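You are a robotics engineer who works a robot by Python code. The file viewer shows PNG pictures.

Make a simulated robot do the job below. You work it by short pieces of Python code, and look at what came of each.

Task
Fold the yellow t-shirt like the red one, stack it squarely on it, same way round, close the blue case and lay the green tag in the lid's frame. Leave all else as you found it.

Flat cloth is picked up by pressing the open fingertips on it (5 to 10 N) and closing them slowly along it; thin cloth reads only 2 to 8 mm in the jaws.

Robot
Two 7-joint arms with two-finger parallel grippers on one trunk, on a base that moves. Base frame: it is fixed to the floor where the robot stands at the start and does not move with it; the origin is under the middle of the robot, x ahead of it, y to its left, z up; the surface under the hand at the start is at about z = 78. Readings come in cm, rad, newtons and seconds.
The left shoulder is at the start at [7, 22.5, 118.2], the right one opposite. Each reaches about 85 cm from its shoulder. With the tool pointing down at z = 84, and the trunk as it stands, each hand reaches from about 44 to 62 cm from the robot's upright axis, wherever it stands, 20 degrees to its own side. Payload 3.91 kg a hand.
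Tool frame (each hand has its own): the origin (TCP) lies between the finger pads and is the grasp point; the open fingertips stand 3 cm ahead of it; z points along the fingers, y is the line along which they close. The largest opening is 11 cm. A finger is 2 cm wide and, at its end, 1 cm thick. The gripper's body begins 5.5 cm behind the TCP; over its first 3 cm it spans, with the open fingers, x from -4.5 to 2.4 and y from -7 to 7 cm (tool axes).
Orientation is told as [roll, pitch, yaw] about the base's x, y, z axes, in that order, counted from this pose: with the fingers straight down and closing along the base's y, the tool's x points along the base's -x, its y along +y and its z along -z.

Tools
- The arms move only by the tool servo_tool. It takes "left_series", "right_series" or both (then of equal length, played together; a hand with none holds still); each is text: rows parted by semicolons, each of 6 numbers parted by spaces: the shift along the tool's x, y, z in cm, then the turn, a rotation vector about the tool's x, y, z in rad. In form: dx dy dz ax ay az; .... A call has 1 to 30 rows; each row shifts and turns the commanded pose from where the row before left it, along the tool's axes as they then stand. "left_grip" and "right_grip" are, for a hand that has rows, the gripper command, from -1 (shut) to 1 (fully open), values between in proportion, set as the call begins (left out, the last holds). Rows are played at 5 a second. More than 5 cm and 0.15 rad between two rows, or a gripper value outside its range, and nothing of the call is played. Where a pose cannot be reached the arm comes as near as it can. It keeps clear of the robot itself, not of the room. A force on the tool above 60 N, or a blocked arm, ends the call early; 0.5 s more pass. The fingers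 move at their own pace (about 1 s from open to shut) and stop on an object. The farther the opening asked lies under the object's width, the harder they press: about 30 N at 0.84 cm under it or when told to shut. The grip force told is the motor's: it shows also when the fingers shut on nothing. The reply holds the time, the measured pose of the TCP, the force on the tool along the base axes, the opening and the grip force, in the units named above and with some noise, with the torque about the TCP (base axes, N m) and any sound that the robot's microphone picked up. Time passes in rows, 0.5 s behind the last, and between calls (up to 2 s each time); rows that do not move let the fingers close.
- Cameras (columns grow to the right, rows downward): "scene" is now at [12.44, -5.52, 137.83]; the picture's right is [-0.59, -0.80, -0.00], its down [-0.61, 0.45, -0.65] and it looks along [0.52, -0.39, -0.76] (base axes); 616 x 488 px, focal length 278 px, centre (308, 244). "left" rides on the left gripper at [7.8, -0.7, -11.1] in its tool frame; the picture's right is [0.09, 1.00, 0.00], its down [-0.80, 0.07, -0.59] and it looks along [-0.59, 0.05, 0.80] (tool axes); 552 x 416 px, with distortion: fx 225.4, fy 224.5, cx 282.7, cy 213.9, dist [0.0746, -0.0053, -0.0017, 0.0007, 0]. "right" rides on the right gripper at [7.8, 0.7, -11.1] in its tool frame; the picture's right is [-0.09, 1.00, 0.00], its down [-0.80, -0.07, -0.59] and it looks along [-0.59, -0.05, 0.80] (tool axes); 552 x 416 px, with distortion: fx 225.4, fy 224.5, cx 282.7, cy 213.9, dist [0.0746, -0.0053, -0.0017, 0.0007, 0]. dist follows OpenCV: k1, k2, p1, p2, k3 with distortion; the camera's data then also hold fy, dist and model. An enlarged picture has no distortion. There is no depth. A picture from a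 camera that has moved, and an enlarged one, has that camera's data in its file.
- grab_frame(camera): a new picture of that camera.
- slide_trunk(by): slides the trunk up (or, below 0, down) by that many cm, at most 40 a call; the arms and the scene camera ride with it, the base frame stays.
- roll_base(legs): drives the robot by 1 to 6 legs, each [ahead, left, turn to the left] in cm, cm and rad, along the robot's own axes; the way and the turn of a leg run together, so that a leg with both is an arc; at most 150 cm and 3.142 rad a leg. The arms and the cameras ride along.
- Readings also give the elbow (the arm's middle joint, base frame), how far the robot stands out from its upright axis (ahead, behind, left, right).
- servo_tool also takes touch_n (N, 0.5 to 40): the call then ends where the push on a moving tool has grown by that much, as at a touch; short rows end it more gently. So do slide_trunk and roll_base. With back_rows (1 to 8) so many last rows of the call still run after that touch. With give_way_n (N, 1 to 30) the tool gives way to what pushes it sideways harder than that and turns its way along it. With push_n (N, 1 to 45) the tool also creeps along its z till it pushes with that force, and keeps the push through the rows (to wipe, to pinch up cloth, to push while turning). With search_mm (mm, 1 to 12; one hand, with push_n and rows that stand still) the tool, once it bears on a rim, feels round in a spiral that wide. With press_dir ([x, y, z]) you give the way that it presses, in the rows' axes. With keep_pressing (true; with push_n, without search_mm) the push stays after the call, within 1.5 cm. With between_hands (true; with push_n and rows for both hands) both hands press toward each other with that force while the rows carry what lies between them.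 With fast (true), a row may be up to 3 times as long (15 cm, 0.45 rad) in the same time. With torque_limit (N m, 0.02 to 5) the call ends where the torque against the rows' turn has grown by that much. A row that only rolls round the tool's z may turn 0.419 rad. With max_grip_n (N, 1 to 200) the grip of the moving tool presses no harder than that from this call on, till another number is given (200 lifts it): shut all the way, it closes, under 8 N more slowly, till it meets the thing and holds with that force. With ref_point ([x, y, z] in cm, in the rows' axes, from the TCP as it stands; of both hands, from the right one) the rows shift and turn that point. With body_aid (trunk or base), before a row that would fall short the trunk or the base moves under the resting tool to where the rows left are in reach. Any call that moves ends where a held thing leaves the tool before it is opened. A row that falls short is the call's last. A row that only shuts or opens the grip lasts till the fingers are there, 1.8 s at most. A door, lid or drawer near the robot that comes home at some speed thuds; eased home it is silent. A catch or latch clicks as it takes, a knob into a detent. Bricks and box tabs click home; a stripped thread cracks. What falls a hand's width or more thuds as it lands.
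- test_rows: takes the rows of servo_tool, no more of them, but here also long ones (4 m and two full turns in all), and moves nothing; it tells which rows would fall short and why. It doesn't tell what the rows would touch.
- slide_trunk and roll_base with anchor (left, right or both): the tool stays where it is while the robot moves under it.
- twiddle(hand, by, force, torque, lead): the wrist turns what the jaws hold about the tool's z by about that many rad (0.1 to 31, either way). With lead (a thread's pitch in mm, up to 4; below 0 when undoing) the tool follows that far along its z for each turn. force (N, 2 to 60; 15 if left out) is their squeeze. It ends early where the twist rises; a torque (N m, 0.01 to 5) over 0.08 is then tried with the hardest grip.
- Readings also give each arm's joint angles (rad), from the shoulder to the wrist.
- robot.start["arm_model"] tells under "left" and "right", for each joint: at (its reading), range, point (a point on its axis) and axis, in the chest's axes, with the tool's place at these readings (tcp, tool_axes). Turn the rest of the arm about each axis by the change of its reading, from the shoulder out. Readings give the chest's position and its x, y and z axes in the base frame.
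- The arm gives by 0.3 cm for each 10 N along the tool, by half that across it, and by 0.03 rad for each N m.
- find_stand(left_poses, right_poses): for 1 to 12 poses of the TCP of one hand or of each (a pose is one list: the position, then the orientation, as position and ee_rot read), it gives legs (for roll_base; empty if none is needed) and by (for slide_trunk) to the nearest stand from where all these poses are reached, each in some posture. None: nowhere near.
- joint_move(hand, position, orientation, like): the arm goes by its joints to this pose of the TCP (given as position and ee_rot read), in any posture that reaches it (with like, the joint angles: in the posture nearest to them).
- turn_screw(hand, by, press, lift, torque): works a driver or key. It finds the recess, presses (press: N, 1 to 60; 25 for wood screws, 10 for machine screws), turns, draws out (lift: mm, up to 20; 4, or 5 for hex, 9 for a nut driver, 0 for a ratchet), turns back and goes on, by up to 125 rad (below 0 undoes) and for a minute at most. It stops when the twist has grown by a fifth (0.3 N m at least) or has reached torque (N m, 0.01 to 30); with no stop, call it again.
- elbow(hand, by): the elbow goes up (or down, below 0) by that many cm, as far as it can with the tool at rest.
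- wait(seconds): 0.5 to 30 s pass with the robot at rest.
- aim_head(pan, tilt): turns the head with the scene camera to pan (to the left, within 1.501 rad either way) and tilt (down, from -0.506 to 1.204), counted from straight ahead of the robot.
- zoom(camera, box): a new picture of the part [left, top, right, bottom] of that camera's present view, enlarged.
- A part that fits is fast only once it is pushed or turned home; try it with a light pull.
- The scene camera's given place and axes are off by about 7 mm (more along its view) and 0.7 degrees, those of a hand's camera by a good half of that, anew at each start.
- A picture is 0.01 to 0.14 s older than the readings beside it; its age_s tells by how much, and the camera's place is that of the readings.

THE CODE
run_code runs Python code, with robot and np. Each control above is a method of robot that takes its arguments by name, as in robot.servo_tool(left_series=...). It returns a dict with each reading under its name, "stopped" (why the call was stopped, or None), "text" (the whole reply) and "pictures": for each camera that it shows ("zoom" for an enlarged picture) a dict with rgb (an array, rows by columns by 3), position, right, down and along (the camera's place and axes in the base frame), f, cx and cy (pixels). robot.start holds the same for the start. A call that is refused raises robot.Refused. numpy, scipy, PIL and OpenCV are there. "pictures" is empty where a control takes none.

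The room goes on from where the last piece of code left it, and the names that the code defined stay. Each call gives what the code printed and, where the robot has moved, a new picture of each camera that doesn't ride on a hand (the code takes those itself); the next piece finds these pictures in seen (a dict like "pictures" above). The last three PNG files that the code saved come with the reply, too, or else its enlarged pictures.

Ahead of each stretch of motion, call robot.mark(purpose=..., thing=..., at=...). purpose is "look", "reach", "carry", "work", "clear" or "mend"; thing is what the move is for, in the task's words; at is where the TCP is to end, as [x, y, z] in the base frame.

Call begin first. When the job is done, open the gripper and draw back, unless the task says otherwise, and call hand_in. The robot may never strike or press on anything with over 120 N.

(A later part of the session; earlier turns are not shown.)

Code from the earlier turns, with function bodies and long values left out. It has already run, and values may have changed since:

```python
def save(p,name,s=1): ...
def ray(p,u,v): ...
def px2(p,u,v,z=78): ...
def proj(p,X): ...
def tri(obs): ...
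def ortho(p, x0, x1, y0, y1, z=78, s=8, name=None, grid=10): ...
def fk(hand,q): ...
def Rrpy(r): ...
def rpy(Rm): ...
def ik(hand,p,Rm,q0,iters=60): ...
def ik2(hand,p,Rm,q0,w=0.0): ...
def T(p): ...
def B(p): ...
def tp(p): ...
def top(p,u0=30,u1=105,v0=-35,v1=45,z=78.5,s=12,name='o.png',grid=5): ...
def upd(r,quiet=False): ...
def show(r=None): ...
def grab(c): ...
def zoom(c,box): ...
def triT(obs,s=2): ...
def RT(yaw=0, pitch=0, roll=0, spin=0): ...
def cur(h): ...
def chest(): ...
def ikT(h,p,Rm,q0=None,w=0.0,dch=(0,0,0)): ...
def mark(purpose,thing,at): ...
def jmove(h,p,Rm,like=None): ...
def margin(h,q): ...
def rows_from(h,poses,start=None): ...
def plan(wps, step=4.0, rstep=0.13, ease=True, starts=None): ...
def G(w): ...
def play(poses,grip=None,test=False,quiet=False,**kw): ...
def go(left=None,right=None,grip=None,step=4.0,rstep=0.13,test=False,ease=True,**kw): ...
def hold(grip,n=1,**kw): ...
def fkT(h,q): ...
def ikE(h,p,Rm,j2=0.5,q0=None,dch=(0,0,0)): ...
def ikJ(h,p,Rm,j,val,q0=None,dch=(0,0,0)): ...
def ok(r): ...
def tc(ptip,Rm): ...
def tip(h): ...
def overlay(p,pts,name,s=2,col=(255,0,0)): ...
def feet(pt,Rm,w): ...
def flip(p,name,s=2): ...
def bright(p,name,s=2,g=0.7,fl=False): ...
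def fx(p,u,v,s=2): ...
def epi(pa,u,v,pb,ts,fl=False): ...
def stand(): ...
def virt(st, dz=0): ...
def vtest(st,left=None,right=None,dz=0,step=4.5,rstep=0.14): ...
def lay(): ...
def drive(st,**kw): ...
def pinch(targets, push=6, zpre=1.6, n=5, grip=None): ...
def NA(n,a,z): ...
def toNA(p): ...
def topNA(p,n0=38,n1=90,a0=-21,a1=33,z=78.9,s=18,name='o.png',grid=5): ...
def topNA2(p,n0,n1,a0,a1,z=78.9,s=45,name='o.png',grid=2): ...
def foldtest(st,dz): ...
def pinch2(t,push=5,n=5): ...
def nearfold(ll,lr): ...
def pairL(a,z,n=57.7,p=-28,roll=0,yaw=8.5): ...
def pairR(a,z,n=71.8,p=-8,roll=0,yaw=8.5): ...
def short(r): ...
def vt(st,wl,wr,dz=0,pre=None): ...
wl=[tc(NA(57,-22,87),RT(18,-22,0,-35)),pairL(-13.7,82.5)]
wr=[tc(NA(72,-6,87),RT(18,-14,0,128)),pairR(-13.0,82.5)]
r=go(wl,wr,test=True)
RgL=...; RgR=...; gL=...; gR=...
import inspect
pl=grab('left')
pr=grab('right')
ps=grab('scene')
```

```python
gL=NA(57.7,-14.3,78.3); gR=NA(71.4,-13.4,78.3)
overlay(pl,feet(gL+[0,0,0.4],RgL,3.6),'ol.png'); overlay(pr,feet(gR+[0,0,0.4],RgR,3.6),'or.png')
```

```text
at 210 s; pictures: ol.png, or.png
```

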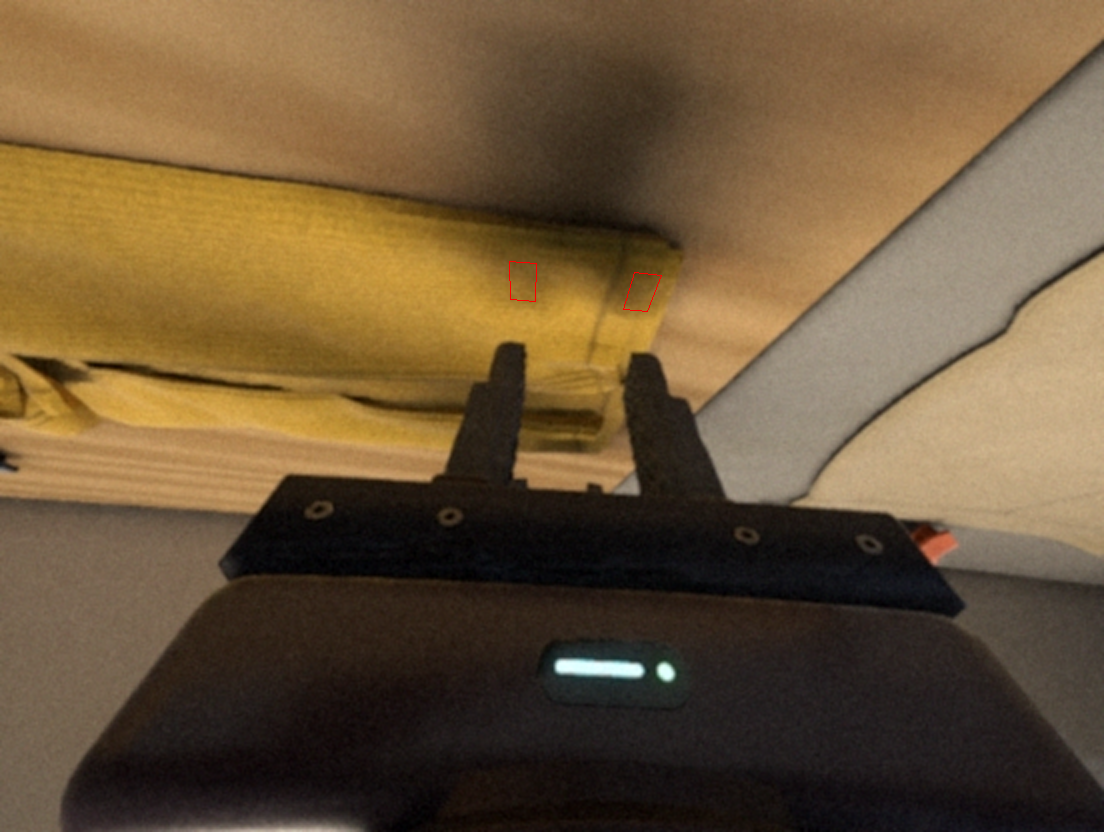

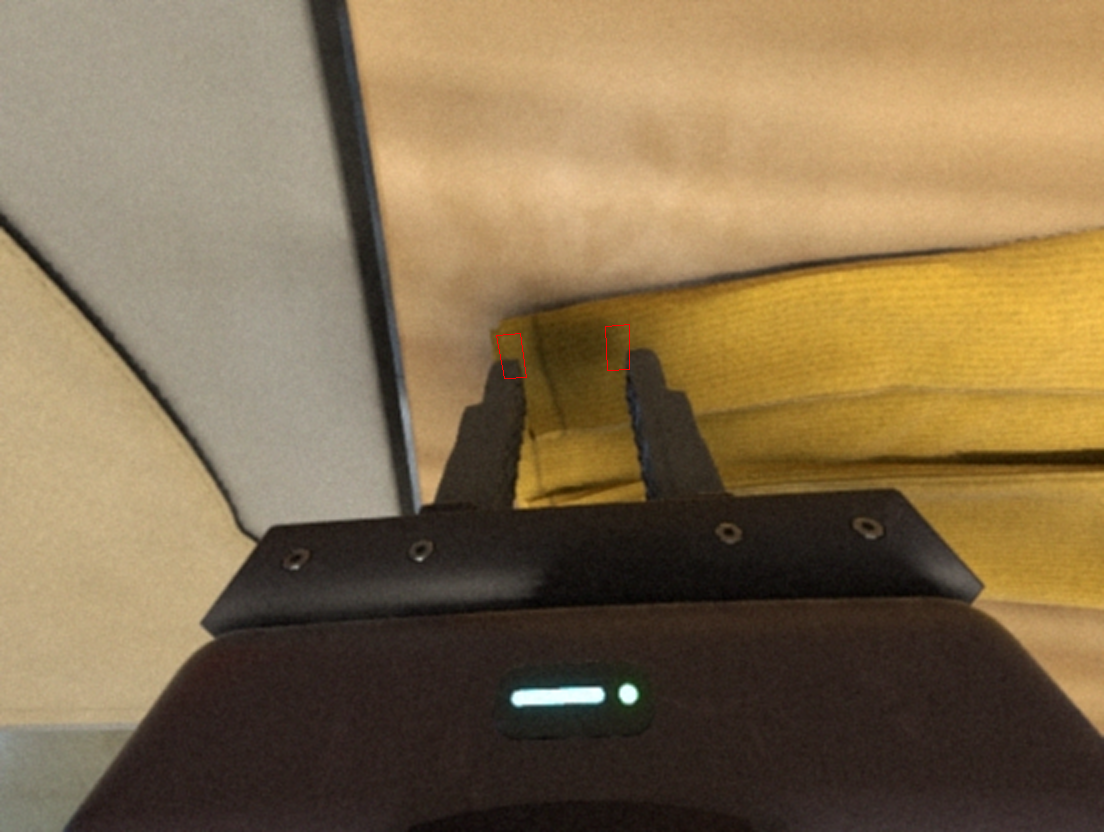

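```python
gL=NA(57.9,-14.7,78.3); gR=NA(71.4,-13.6,78.3)
mark('reach','yellow t-shirt',gL+[0,0,3])
pinch2({'left':(gL+[0,0,0.4],RgL),'right':(gR,RgR)})
pl=grab('left'); pr=grab('right')
bright(pl,'l.png'); bright(pr,'r.png')
```

```text
down {'left': (array([ 58.05, -14.69,  78.93]), [-1.3, -2.2, 3.2]), 'right': (array([ 71.48, -13.54,  78.68]), [-1.2, 0.4, 3.1])}
l T [52.69 25.67 81.5 ] rpyT [ -0.1 -28.2   8.6] F [-0.2, -2.2, 5.7] w 0.31 gf 24.9 q [ 0.96  0.47 -1.73  1.56 -0.53 -0.74  1.81]
r T [66.87 27.45 81.56] rpyT [   0.3    8.3 -171.6] F [-1.6, 0.4, 4.5] w 0.21 gf 30.3 q [ 1.21 -0.18 -2.07  0.42 -1.    0.08 -0.4 ]
clock: 215.4 | left joints allow a turn about the tool's z of: [5.585, -3.316] | right joints allow a turn about the tool's z of: [5.411, -2.967] | robot x, y, heading: [12.47, -5.61, 0.201] | chest position: [13.16, -5.66, 132.29] | stopped: None
tips {'left': array([ 58.17, -14.57,  78.86]), 'right': array([ 71.43, -13.53,  78.59])}
at 215 s; pictures: scene, l.png, r.png
```

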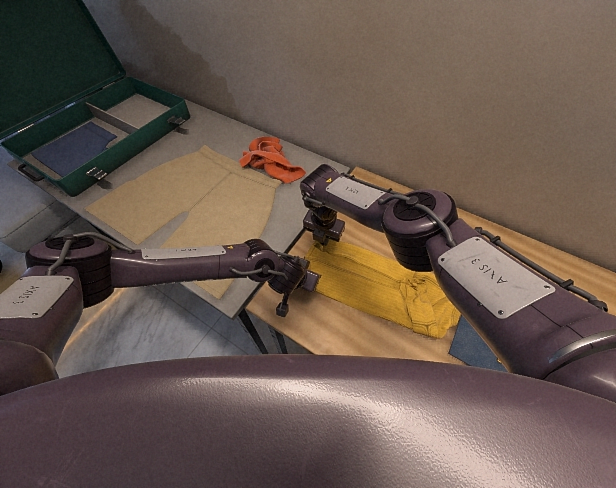

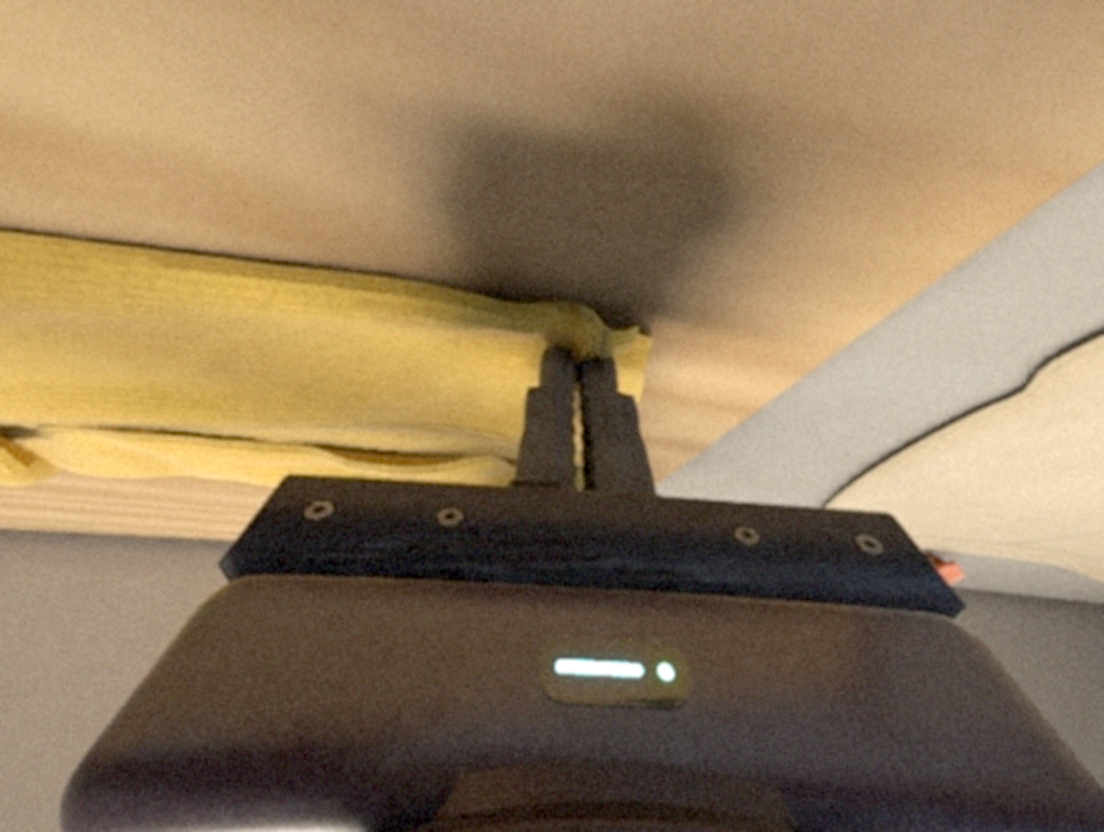

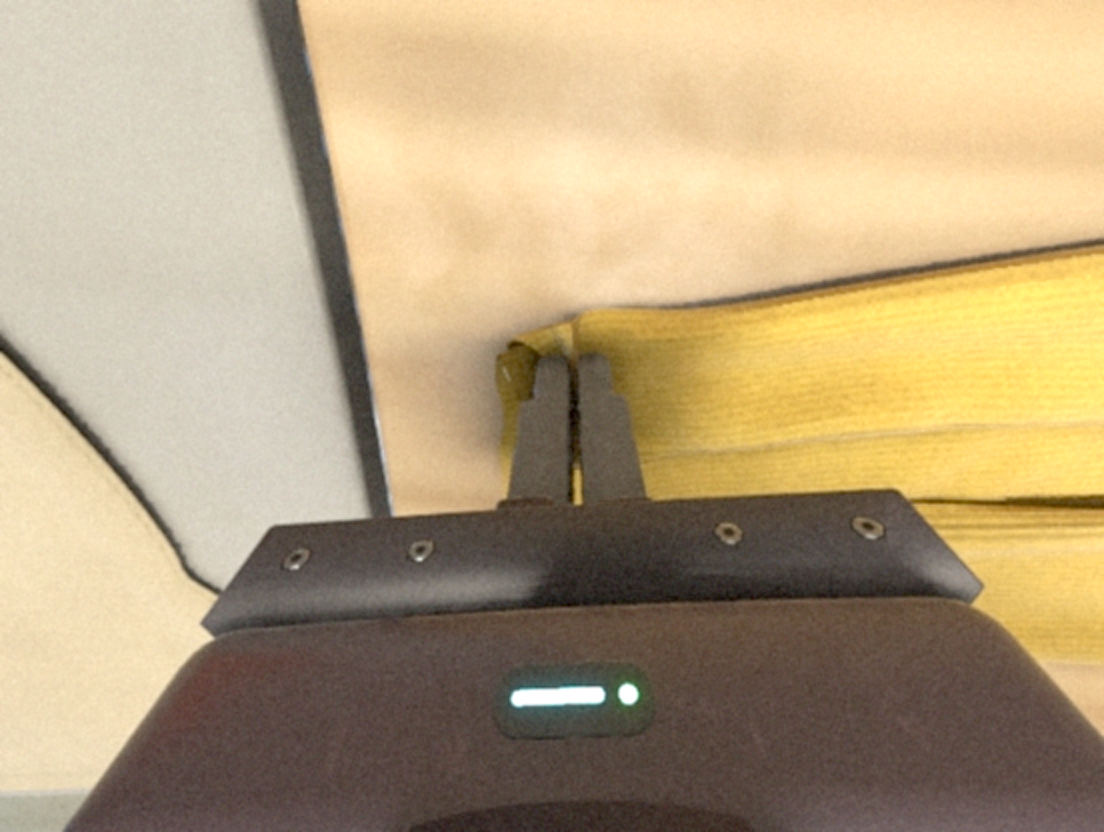

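```python
wl=[pairL(-14.0,81.5,n=58.0),pairL(-12.0,85.5,n=57.9)]
wr=[pairR(-13.0,81.3,n=71.4),pairR(-11.0,85.4,n=71.3)]
r=go(left=wl,right=wr,step=2.2,test=True)
if ok(r):
    mark('work','yellow t-shirt',pairL(22,81,n=56)[0])
    go(left=wl,right=wr,step=2.2)
    pl=grab('left'); pr=grab('right')
    bright(pl,'l.png'); bright(pr,'r.png'); save(zoom('scene',[260,190,480,360]),'z.png')
```

```text
5 rows: every row is in reach
l T [52.97 23.13 87.86] rpyT [  0.  -28.    8.5] F [0.0, -2.5, -1.0] w 0.31 gf 24.8 q [ 0.99  0.46 -1.59  1.71 -0.81 -0.84  2.  ]
r T [67.33 24.92 88.17] rpyT [  -0.1    8.  -171.7] F [-3.3, -0.1, 0.2] w 0.21 gf 30.0 q [ 1.39  0.11 -1.94  0.93 -1.11 -0.06 -0.28]
clock: 217.5 | left joints allow a turn about the tool's z of: [5.76, -3.491] | right joints allow a turn about the tool's z of: [5.934, -3.142] | robot x, y, heading: [12.47, -5.61, 0.201] | chest position: [13.32, -5.68, 132.11] | stopped: None
at 218 s; pictures: scene, l.png, r.png, z.png
```

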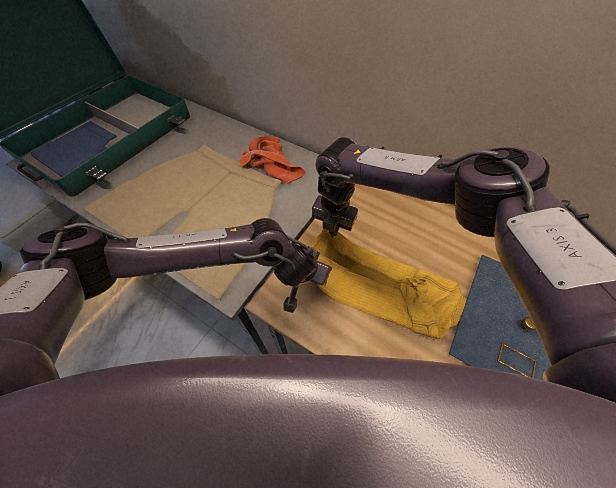

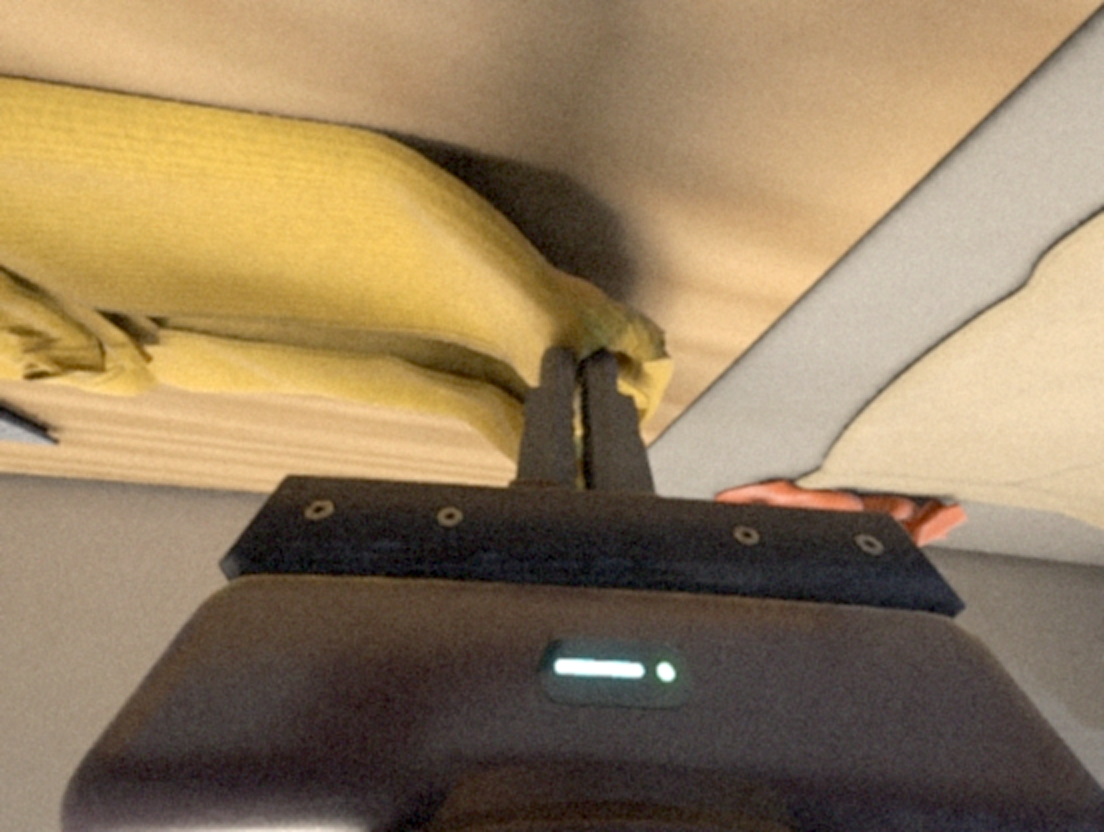

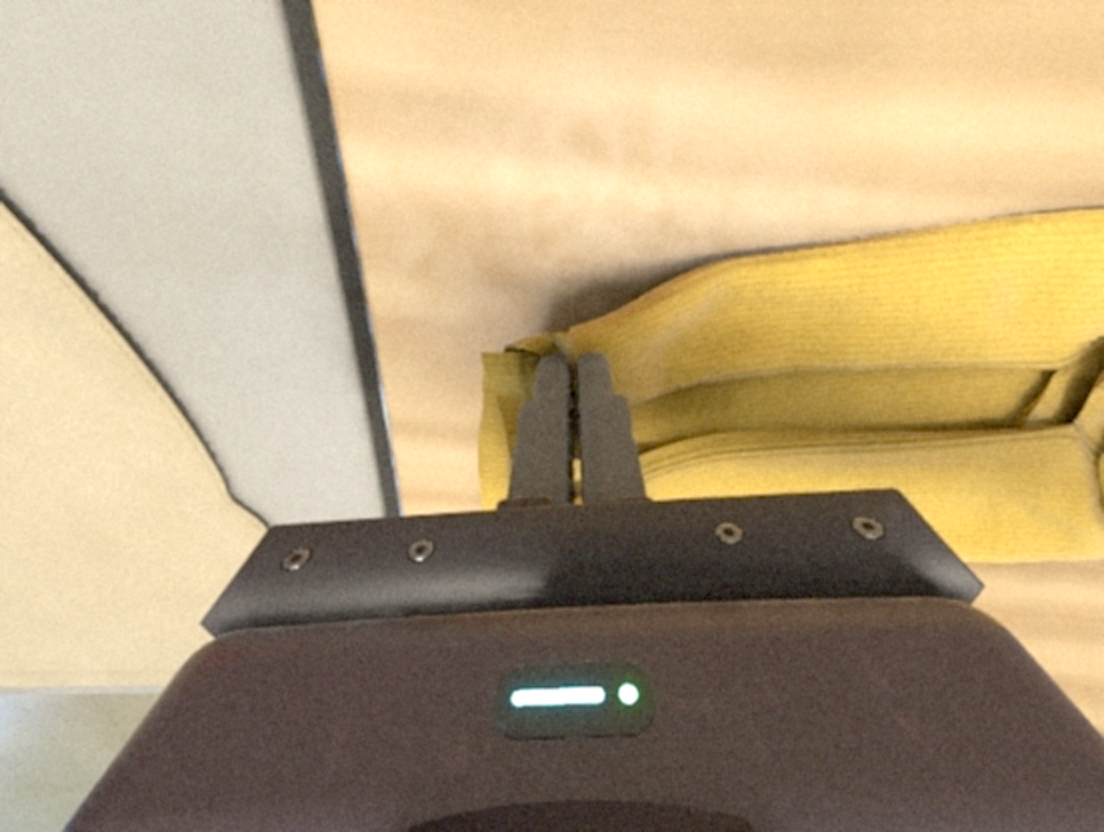

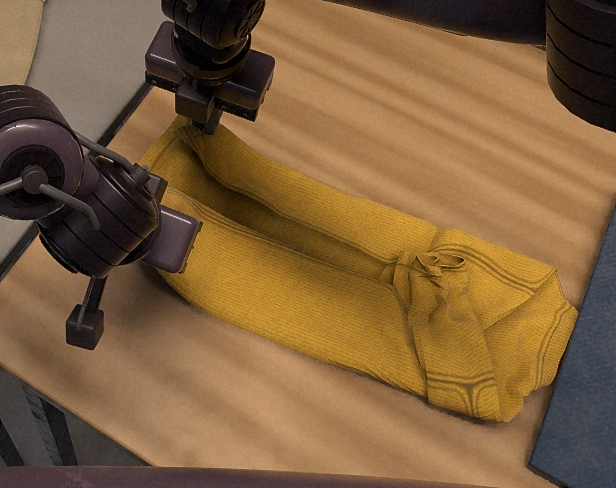

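```python
zs=zoom('scene',[285,205,365,305]); bright(zs,'zs.png',s=2)
zr=zoom('right',[220,140,340,260]); bright(zr,'zr.png',s=2)
zl=zoom('left',[240,110,360,230]); bright(zl,'zl.png',s=2)
print(zs['rgb'].shape,zr['rgb'].shape)
```

```text
(488, 616, 3) (417, 552, 3)
at 218 s; pictures: zs.png, zr.png, zl.png
```

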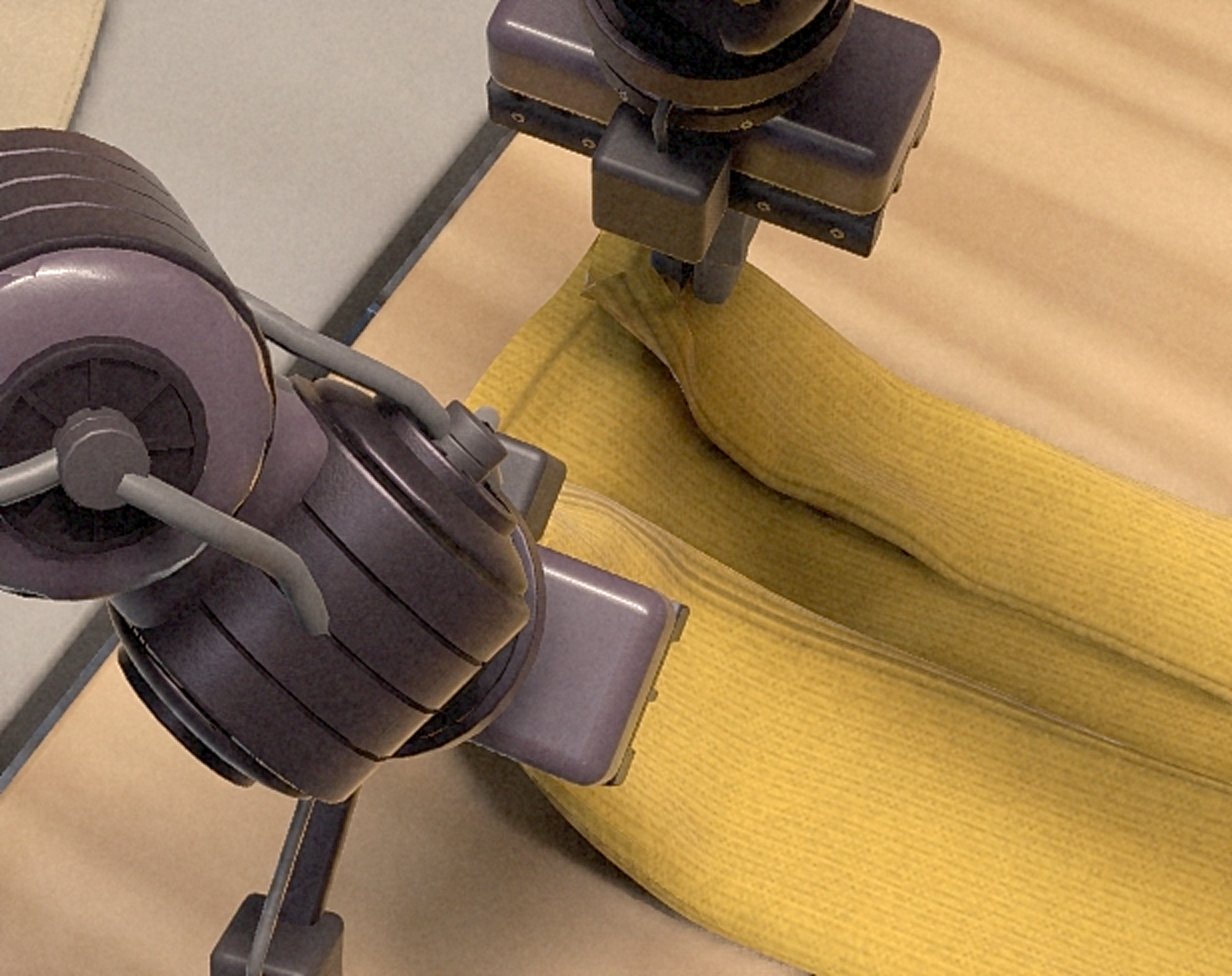

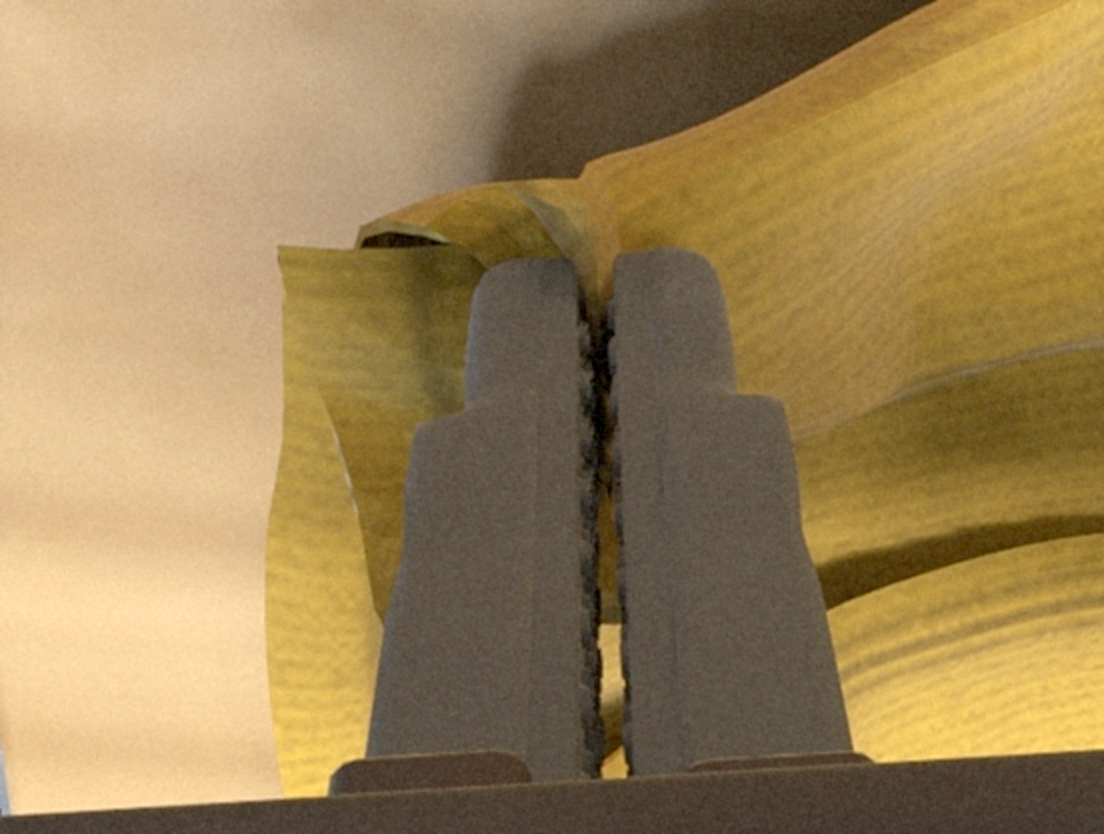

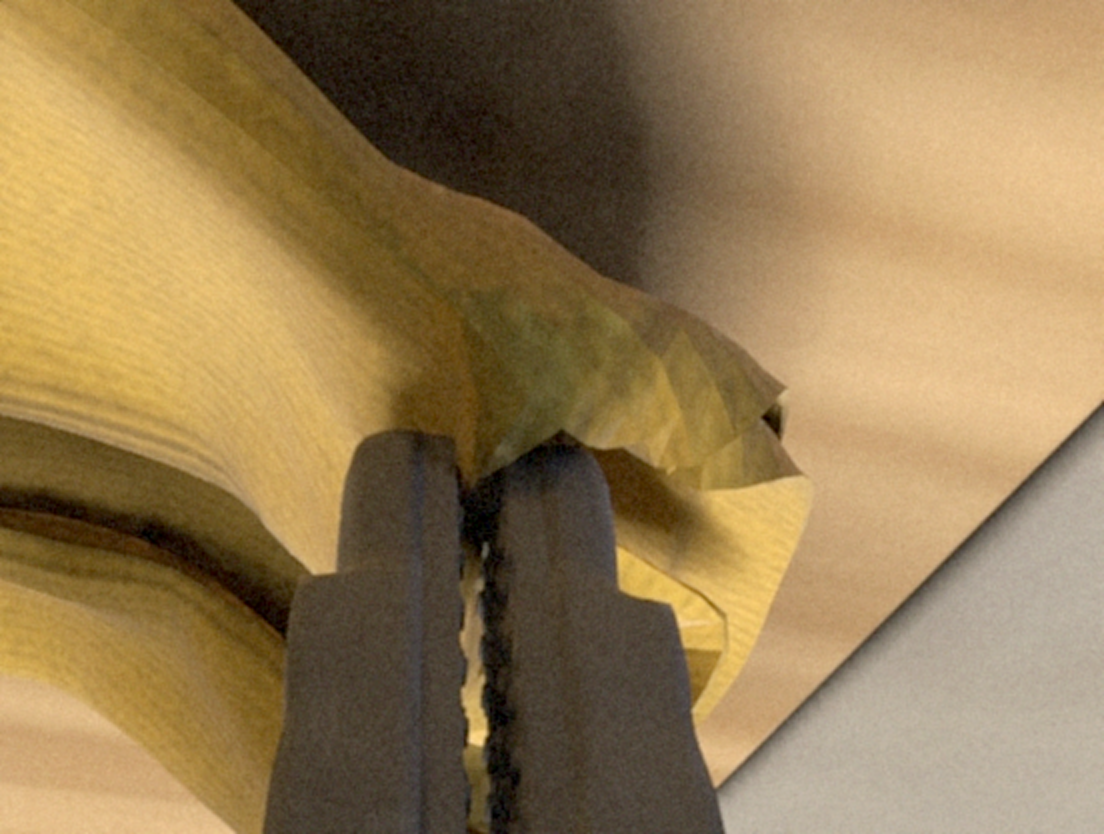

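```python
for (u,v) in [(598,235),(560,288),(515,335),(472,398)]:
    o,d=ray(zs,u/2,v/2)
    out=[]
    for z in [79,80,81,82,83,84,85]:
        X=o+d*(z-o[2])/d[2]
        uv=proj(zr,[X])[0]*2; uv2=proj(zl,[X])[0]*2
        out.append((z,toNA(T(X))[:2].round(1).tolist(),uv.round().tolist(),uv2.round().tolist()))
    print((u,v)); [print('   ',o_) for o_ in out]
```

```text
(598, 235)
    (79, [75.7, -14.9], [225.0, -145.0], [552.0, 726.0])
    (80, [75.0, -14.7], [237.0, -78.0], [546.0, 754.0])
    (81, [74.3, -14.5], [250.0, -7.0], [539.0, 784.0])
    (82, [73.6, -14.3], [263.0, 68.0], [532.0, 816.0])
    (83, [72.9, -14.1], [278.0, 148.0], [524.0, 850.0])
    (84, [72.2, -13.9], [293.0, 234.0], [516.0, 886.0])
    (85, [71.5, -13.7], [310.0, 326.0], [507.0, 925.0])
(560, 288)
    (79, [73.3, -15.3], [236.0, 52.0], [585.0, 677.0])
    (80, [72.6, -15.1], [247.0, 118.0], [579.0, 706.0])
    (81, [72.0, -14.9], [259.0, 188.0], [572.0, 737.0])
    (82, [71.3, -14.7], [272.0, 262.0], [565.0, 771.0])
    (83, [70.7, -14.5], [286.0, 341.0], [558.0, 806.0])
    (84, [70.0, -14.3], [301.0, 425.0], [550.0, 844.0])
    (85, [69.3, -14.2], [317.0, 514.0], [541.0, 886.0])
(515, 335)
    (79, [71.1, -16.1], [223.0, 217.0], [635.0, 628.0])
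    (80, [70.5, -15.9], [234.0, 282.0], [630.0, 658.0])
    (81, [69.8, -15.6], [245.0, 351.0], [624.0, 690.0])
    (82, [69.2, -15.4], [257.0, 424.0], [617.0, 724.0])
    (83, [68.6, -15.2], [270.0, 501.0], [610.0, 761.0])
    (84, [68.0, -15.0], [284.0, 583.0], [603.0, 801.0])
    (85, [67.3, -14.8], [299.0, 671.0], [595.0, 844.0])
(472, 398)
    (79, [68.4, -16.5], [238.0, 395.0], [681.0, 556.0])
    (80, [67.8, -16.3], [249.0, 458.0], [676.0, 588.0])
    (81, [67.2, -16.1], [260.0, 525.0], [671.0, 621.0])
    (82, [66.6, -15.9], [271.0, 597.0], [665.0, 657.0])
    (83, [66.1, -15.7], [284.0, 672.0], [659.0, 696.0])
    (84, [65.5, -15.4], [297.0, 752.0], [652.0, 738.0])
    (85, [64.9, -15.2], [310.0, 836.0], [644.0, 784.0])
at 218 s; pictures: none, as the robot has not moved
```

```python
def nl(a): return 57.5-0.05*(a+14)
def nr(a): return 71.9-0.05*(a+14)
wl=[pairL(-8.8,89.6,n=nl(-8.8)),pairL(-4.5,92.3,n=nl(-4.5))]
wr=[pairR(-7.9,89.6,n=nr(-7.9)),pairR(-3.7,92.3,n=nr(-3.7))]
r=go(left=wl,right=wr,step=2.5,test=True)
s0=stand()
dNA=NA(-0.85,17,0)
st1=[s0[0]+dNA[0],s0[1]+dNA[1],s0[2]]
print(st1)
wl2=[pairL(12.5,92.3,n=nl(12.5)),pairL(17.5,88.5,n=nl(17.5)),pairL(20.2,84.5,n=nl(20.2)),pairL(21,81.5,n=nl(21))]
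wr2=[pairR(13.3,92.3,n=nr(13.3)),pairR(18.3,88.5,n=nr(18.3)),pairR(21,84.5,n=nr(21)),pairR(21.8,81.5,n=nr(21.8))]
r2=vtest(st1,wl2,wr2)
```

```text
6 rows: every row is in reach
[np.float64(16.209831558991983), np.float64(-17.572891855922673), np.float64(32.61645168212955)]
[np.float64(16.209831558991983), np.float64(-17.572891855922673), np.float64(32.61645168212955)] 7 7 every row is in reach
at 218 s; pictures: scene
```

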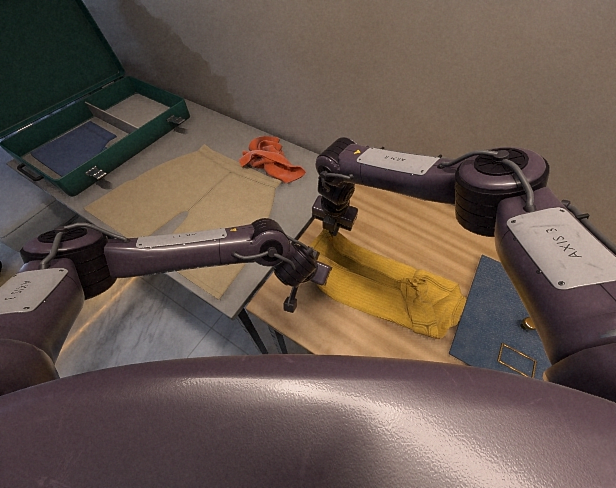

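```python
r=go(left=wl,right=wr,step=2.5)
if not r['stopped']:
    drive(st1)
print({h:toNA(tip(h)) for h in ('left','right')})
pl=grab('left'); pr=grab('right')
bright(pl,'l.png'); bright(pr,'r.png'); save(zoom('scene',[260,190,480,360]),'z.png',2)
```

```text
l T [53.62 15.45 94.97] rpyT [  0.4 -27.9   8.3] F [0.2, -3.9, -0.9] w 0.31 gf 25.2 q [ 0.99  0.22 -1.43  1.74 -1.3  -0.96  2.4 ]
r T [68.85 17.67 95.32] rpyT [   0.     7.6 -171.1] F [-1.2, 0.1, 0.1] w 0.21 gf 30.2 q [ 1.53  0.42 -1.87  1.34 -1.23 -0.1  -0.23]
clock: 219.9 | left joints allow a turn about the tool's z of: [5.061, -3.665] | right joints allow a turn about the tool's z of: [3.316, -3.142] | robot x, y, heading: [12.47, -5.61, 0.201] | chest position: [13.32, -5.82, 132.26] | stopped: None
l T [56.38 -1.56 94.93] rpyT [  0.5 -27.9   8.2] F [1.8, -3.8, -1.2] w 0.31 gf 25.2 q [ 0.99  0.22 -1.43  1.75 -1.3  -0.96  2.4 ]
r T [71.71  0.62 95.29] rpyT [  -0.1    7.9 -171.2] F [-2.1, 0.1, 1.5] w 0.21 gf 29.9 q [ 1.53  0.43 -1.87  1.35 -1.22 -0.1  -0.23]
clock: 222.0 | robot x, y, heading: [9.14, -23.0, 0.193] | chest position: [9.81, -22.71, 132.26] | stopped: None
stand [ 16.81 -18.17  32.16]
{'left': array([56.34, 12.82, 92.28]), 'right': array([70.8 , 13.71, 92.32])}
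at 222 s; pictures: scene, l.png, r.png, z.png
```

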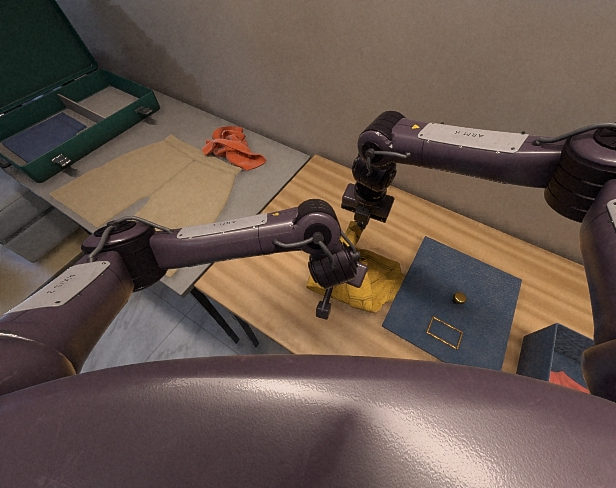

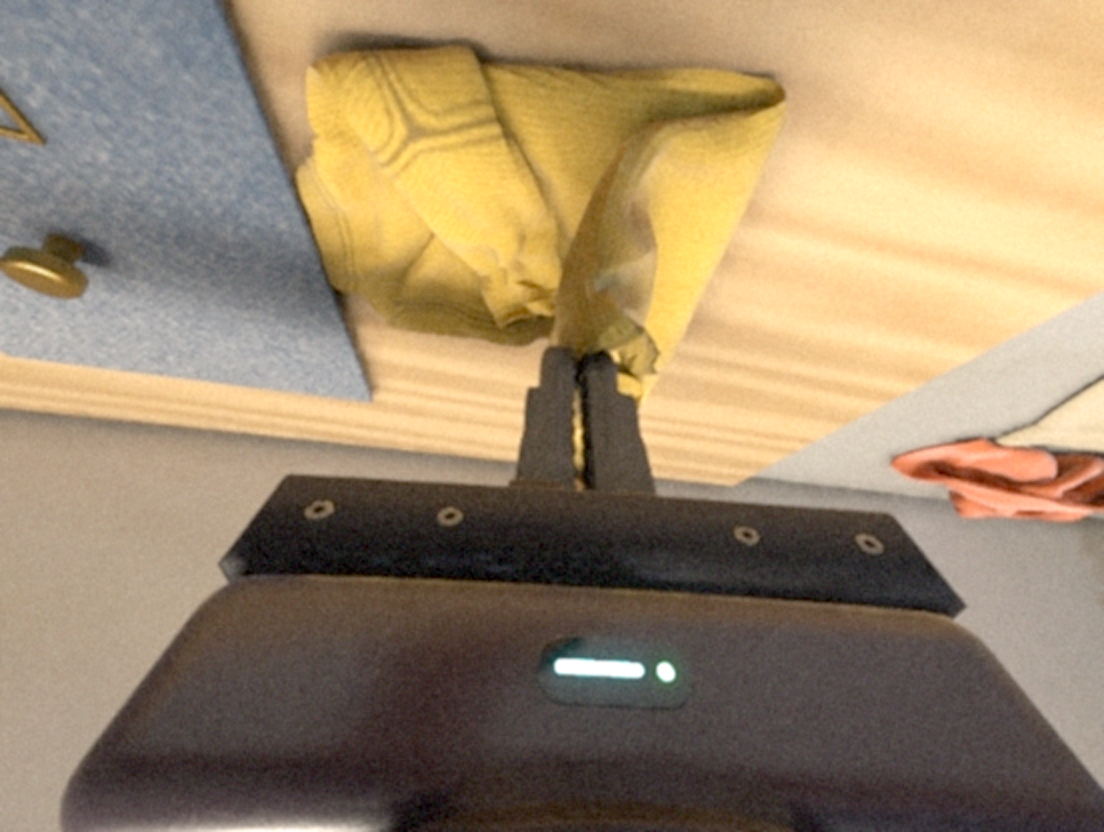

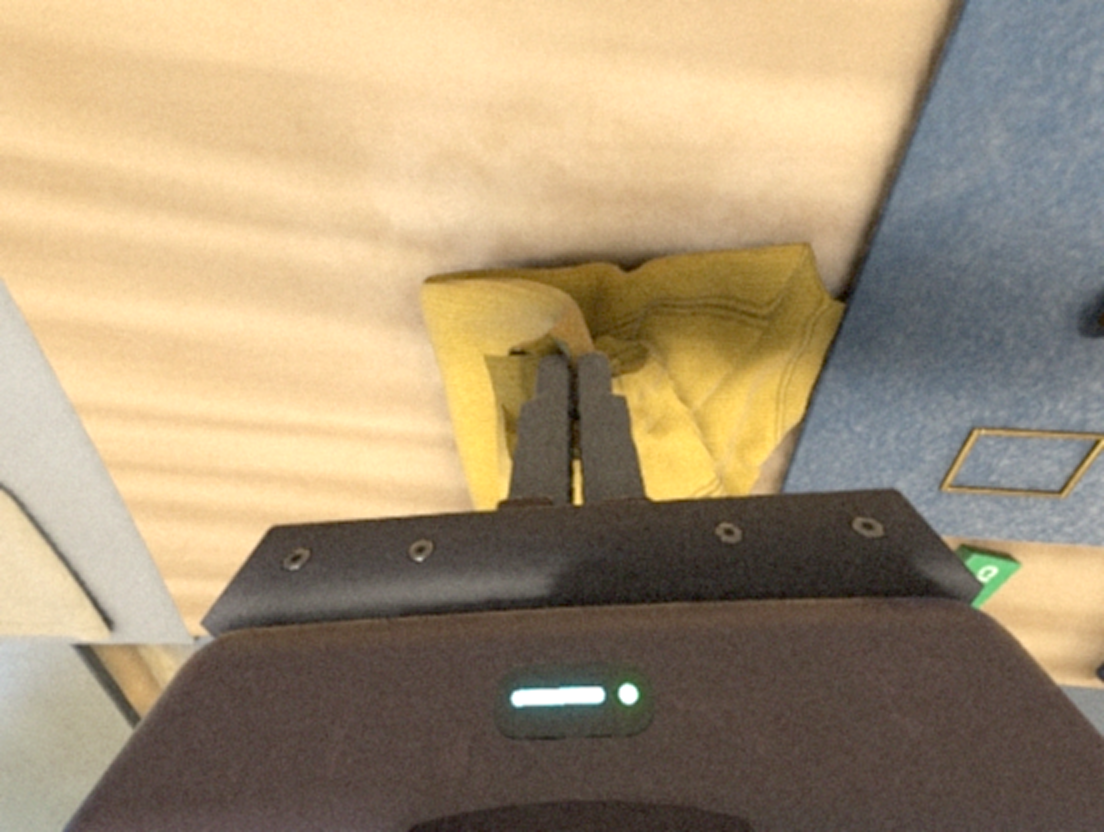

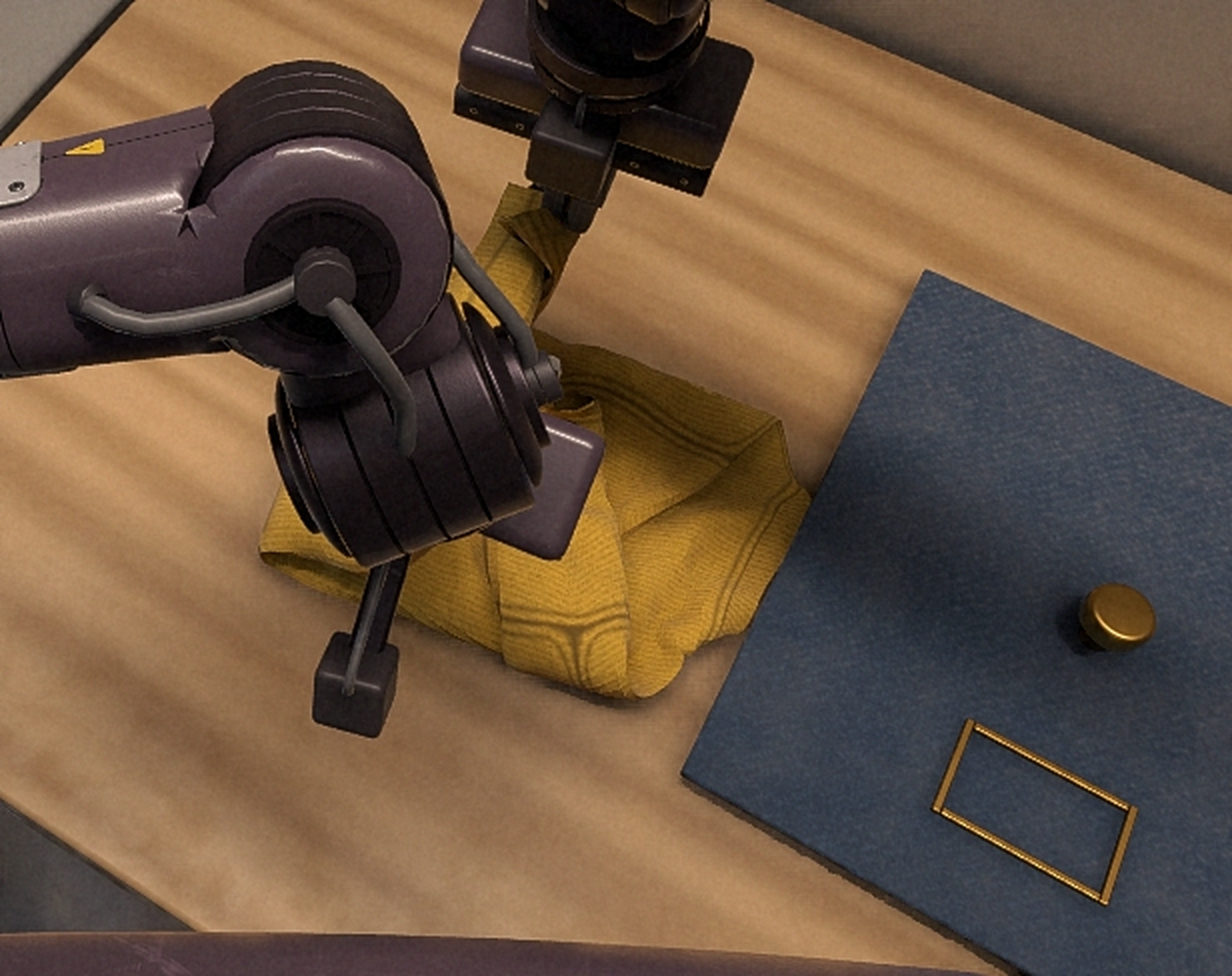

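```python
zs=zoom('scene',[260,190,480,360])
print('near fold', toNA(T(px2(pl,785/2,97/2,79.2))), 'tri', (lambda x:(toNA(x[0]),x[1]))(triT([(pl,785,97),(zs,260,552)])))
print('far fold', toNA(T(px2(pr,424/2,282/2,79.2))))
print('near shoulder', toNA(T(px2(pl,308/2,70/2,79.2))), 'far shoulder', toNA(T(px2(pr,808/2,244/2,79.2))), 'collar far', toNA(T(px2(pr,846/2,302/2,79))),'collar near',toNA(T(px2(pl,298/2,175/2,79))))
topNA(pl,45,80,-3,33,79.2,24,'tl.png'); topNA(pr,45,80,-3,33,79.2,24,'tr.png')
```

```text
near fold [54.61  3.77 79.2 ] tri (array([53.93,  4.56, 80.92]), [0.26, 0.26])
far fold [72.44  5.02 79.2 ]
near shoulder [54.57 24.02 79.2 ] far shoulder [71.46 27.23 79.2 ] collar far [67.78 29.93 79.  ] collar near [59.51 27.07 79.  ]
at 222 s; pictures: tl.png, tr.png
```

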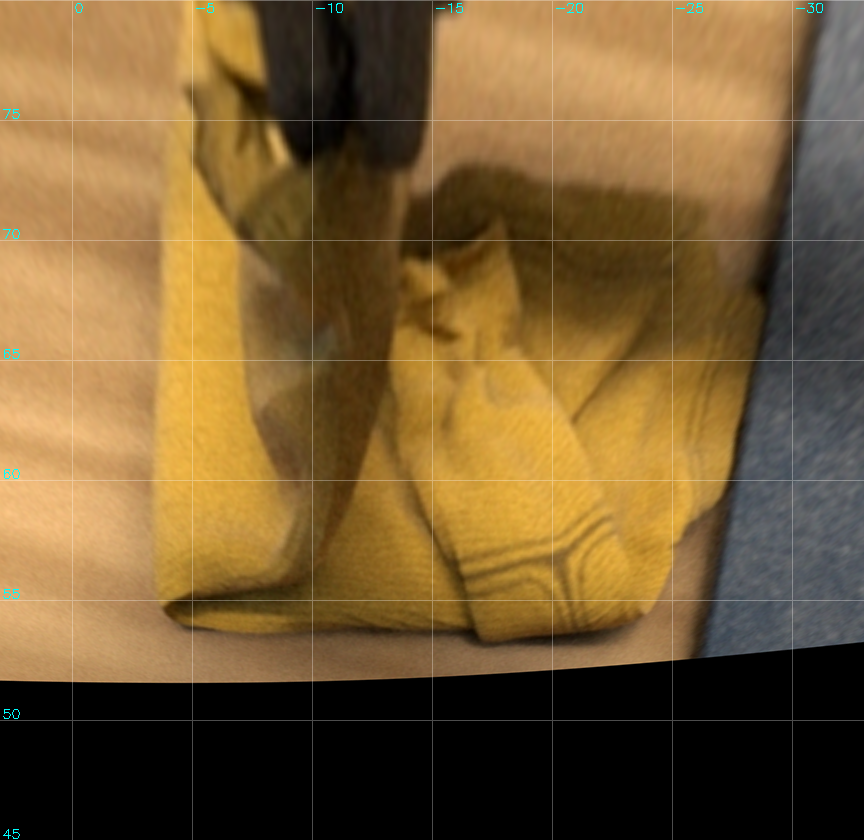

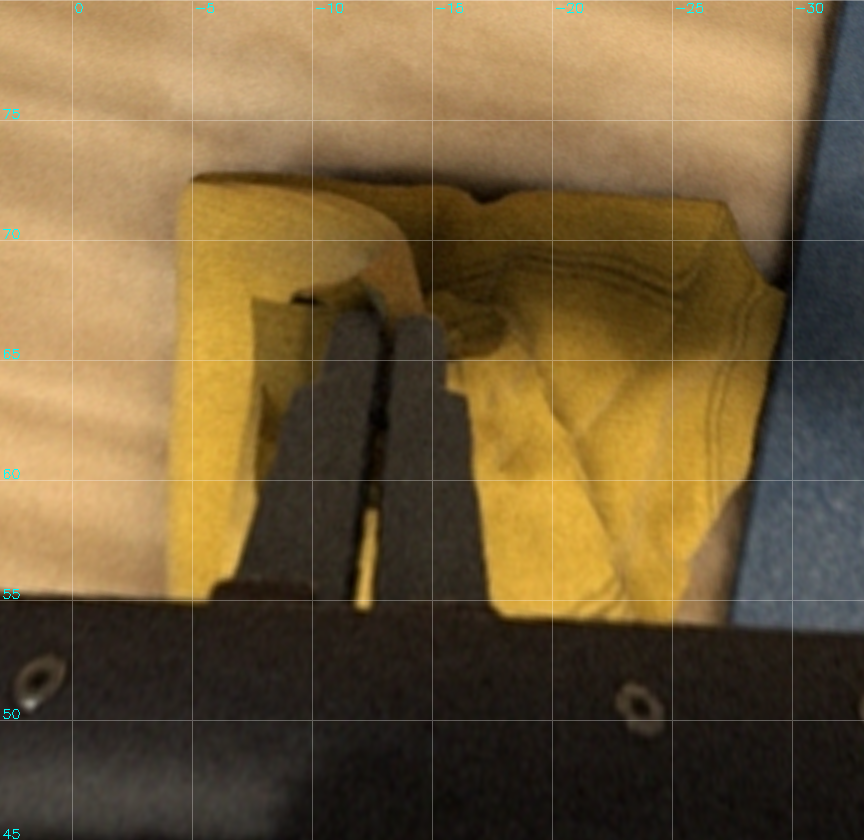

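```python
wl=[pairL(16.6,88.6,n=56.1),pairL(19.1,84.8,n=56.0),pairL(20.0,81.6,n=56.0)]
wr=[pairR(17.5,88.6,n=70.4),pairR(20.0,84.8,n=70.1),pairR(21.0,81.4,n=70.0)]
r=go(left=wl,right=wr,step=2.2,test=True)
if ok(r):
    go(left=wl,right=wr,step=2.2)
    pl=grab('left'); pr=grab('right')
    bright(pl,'l.png'); bright(pr,'r.png'); zs=zoom('scene',[280,220,430,340]); bright(zs,'z.png',2)
```

```text
8 rows: every row is in reach
l T [57.46 -8.62 84.28] rpyT [  0.  -28.    8.5] F [0.1, -2.3, -0.8] w 0.31 gf 24.8 q [ 0.93  0.03 -1.72  1.44 -0.8  -0.97  2.15]
r T [72.29 -6.5  84.48] rpyT [  -0.1    7.9 -171.2] F [-0.9, -0.3, -0.3] w 0.21 gf 29.8 q [ 1.35  0.56 -1.96  1.35 -0.98 -0.21 -0.36]
clock: 225.0 | left joints allow a turn about the tool's z of: [2.094, -2.967] | right joints allow a turn about the tool's z of: [6.109, -2.967] | robot x, y, heading: [9.15, -22.99, 0.194] | chest position: [9.8, -22.71, 132.23] | stopped: None
at 225 s; pictures: scene, l.png, r.png, z.png
```

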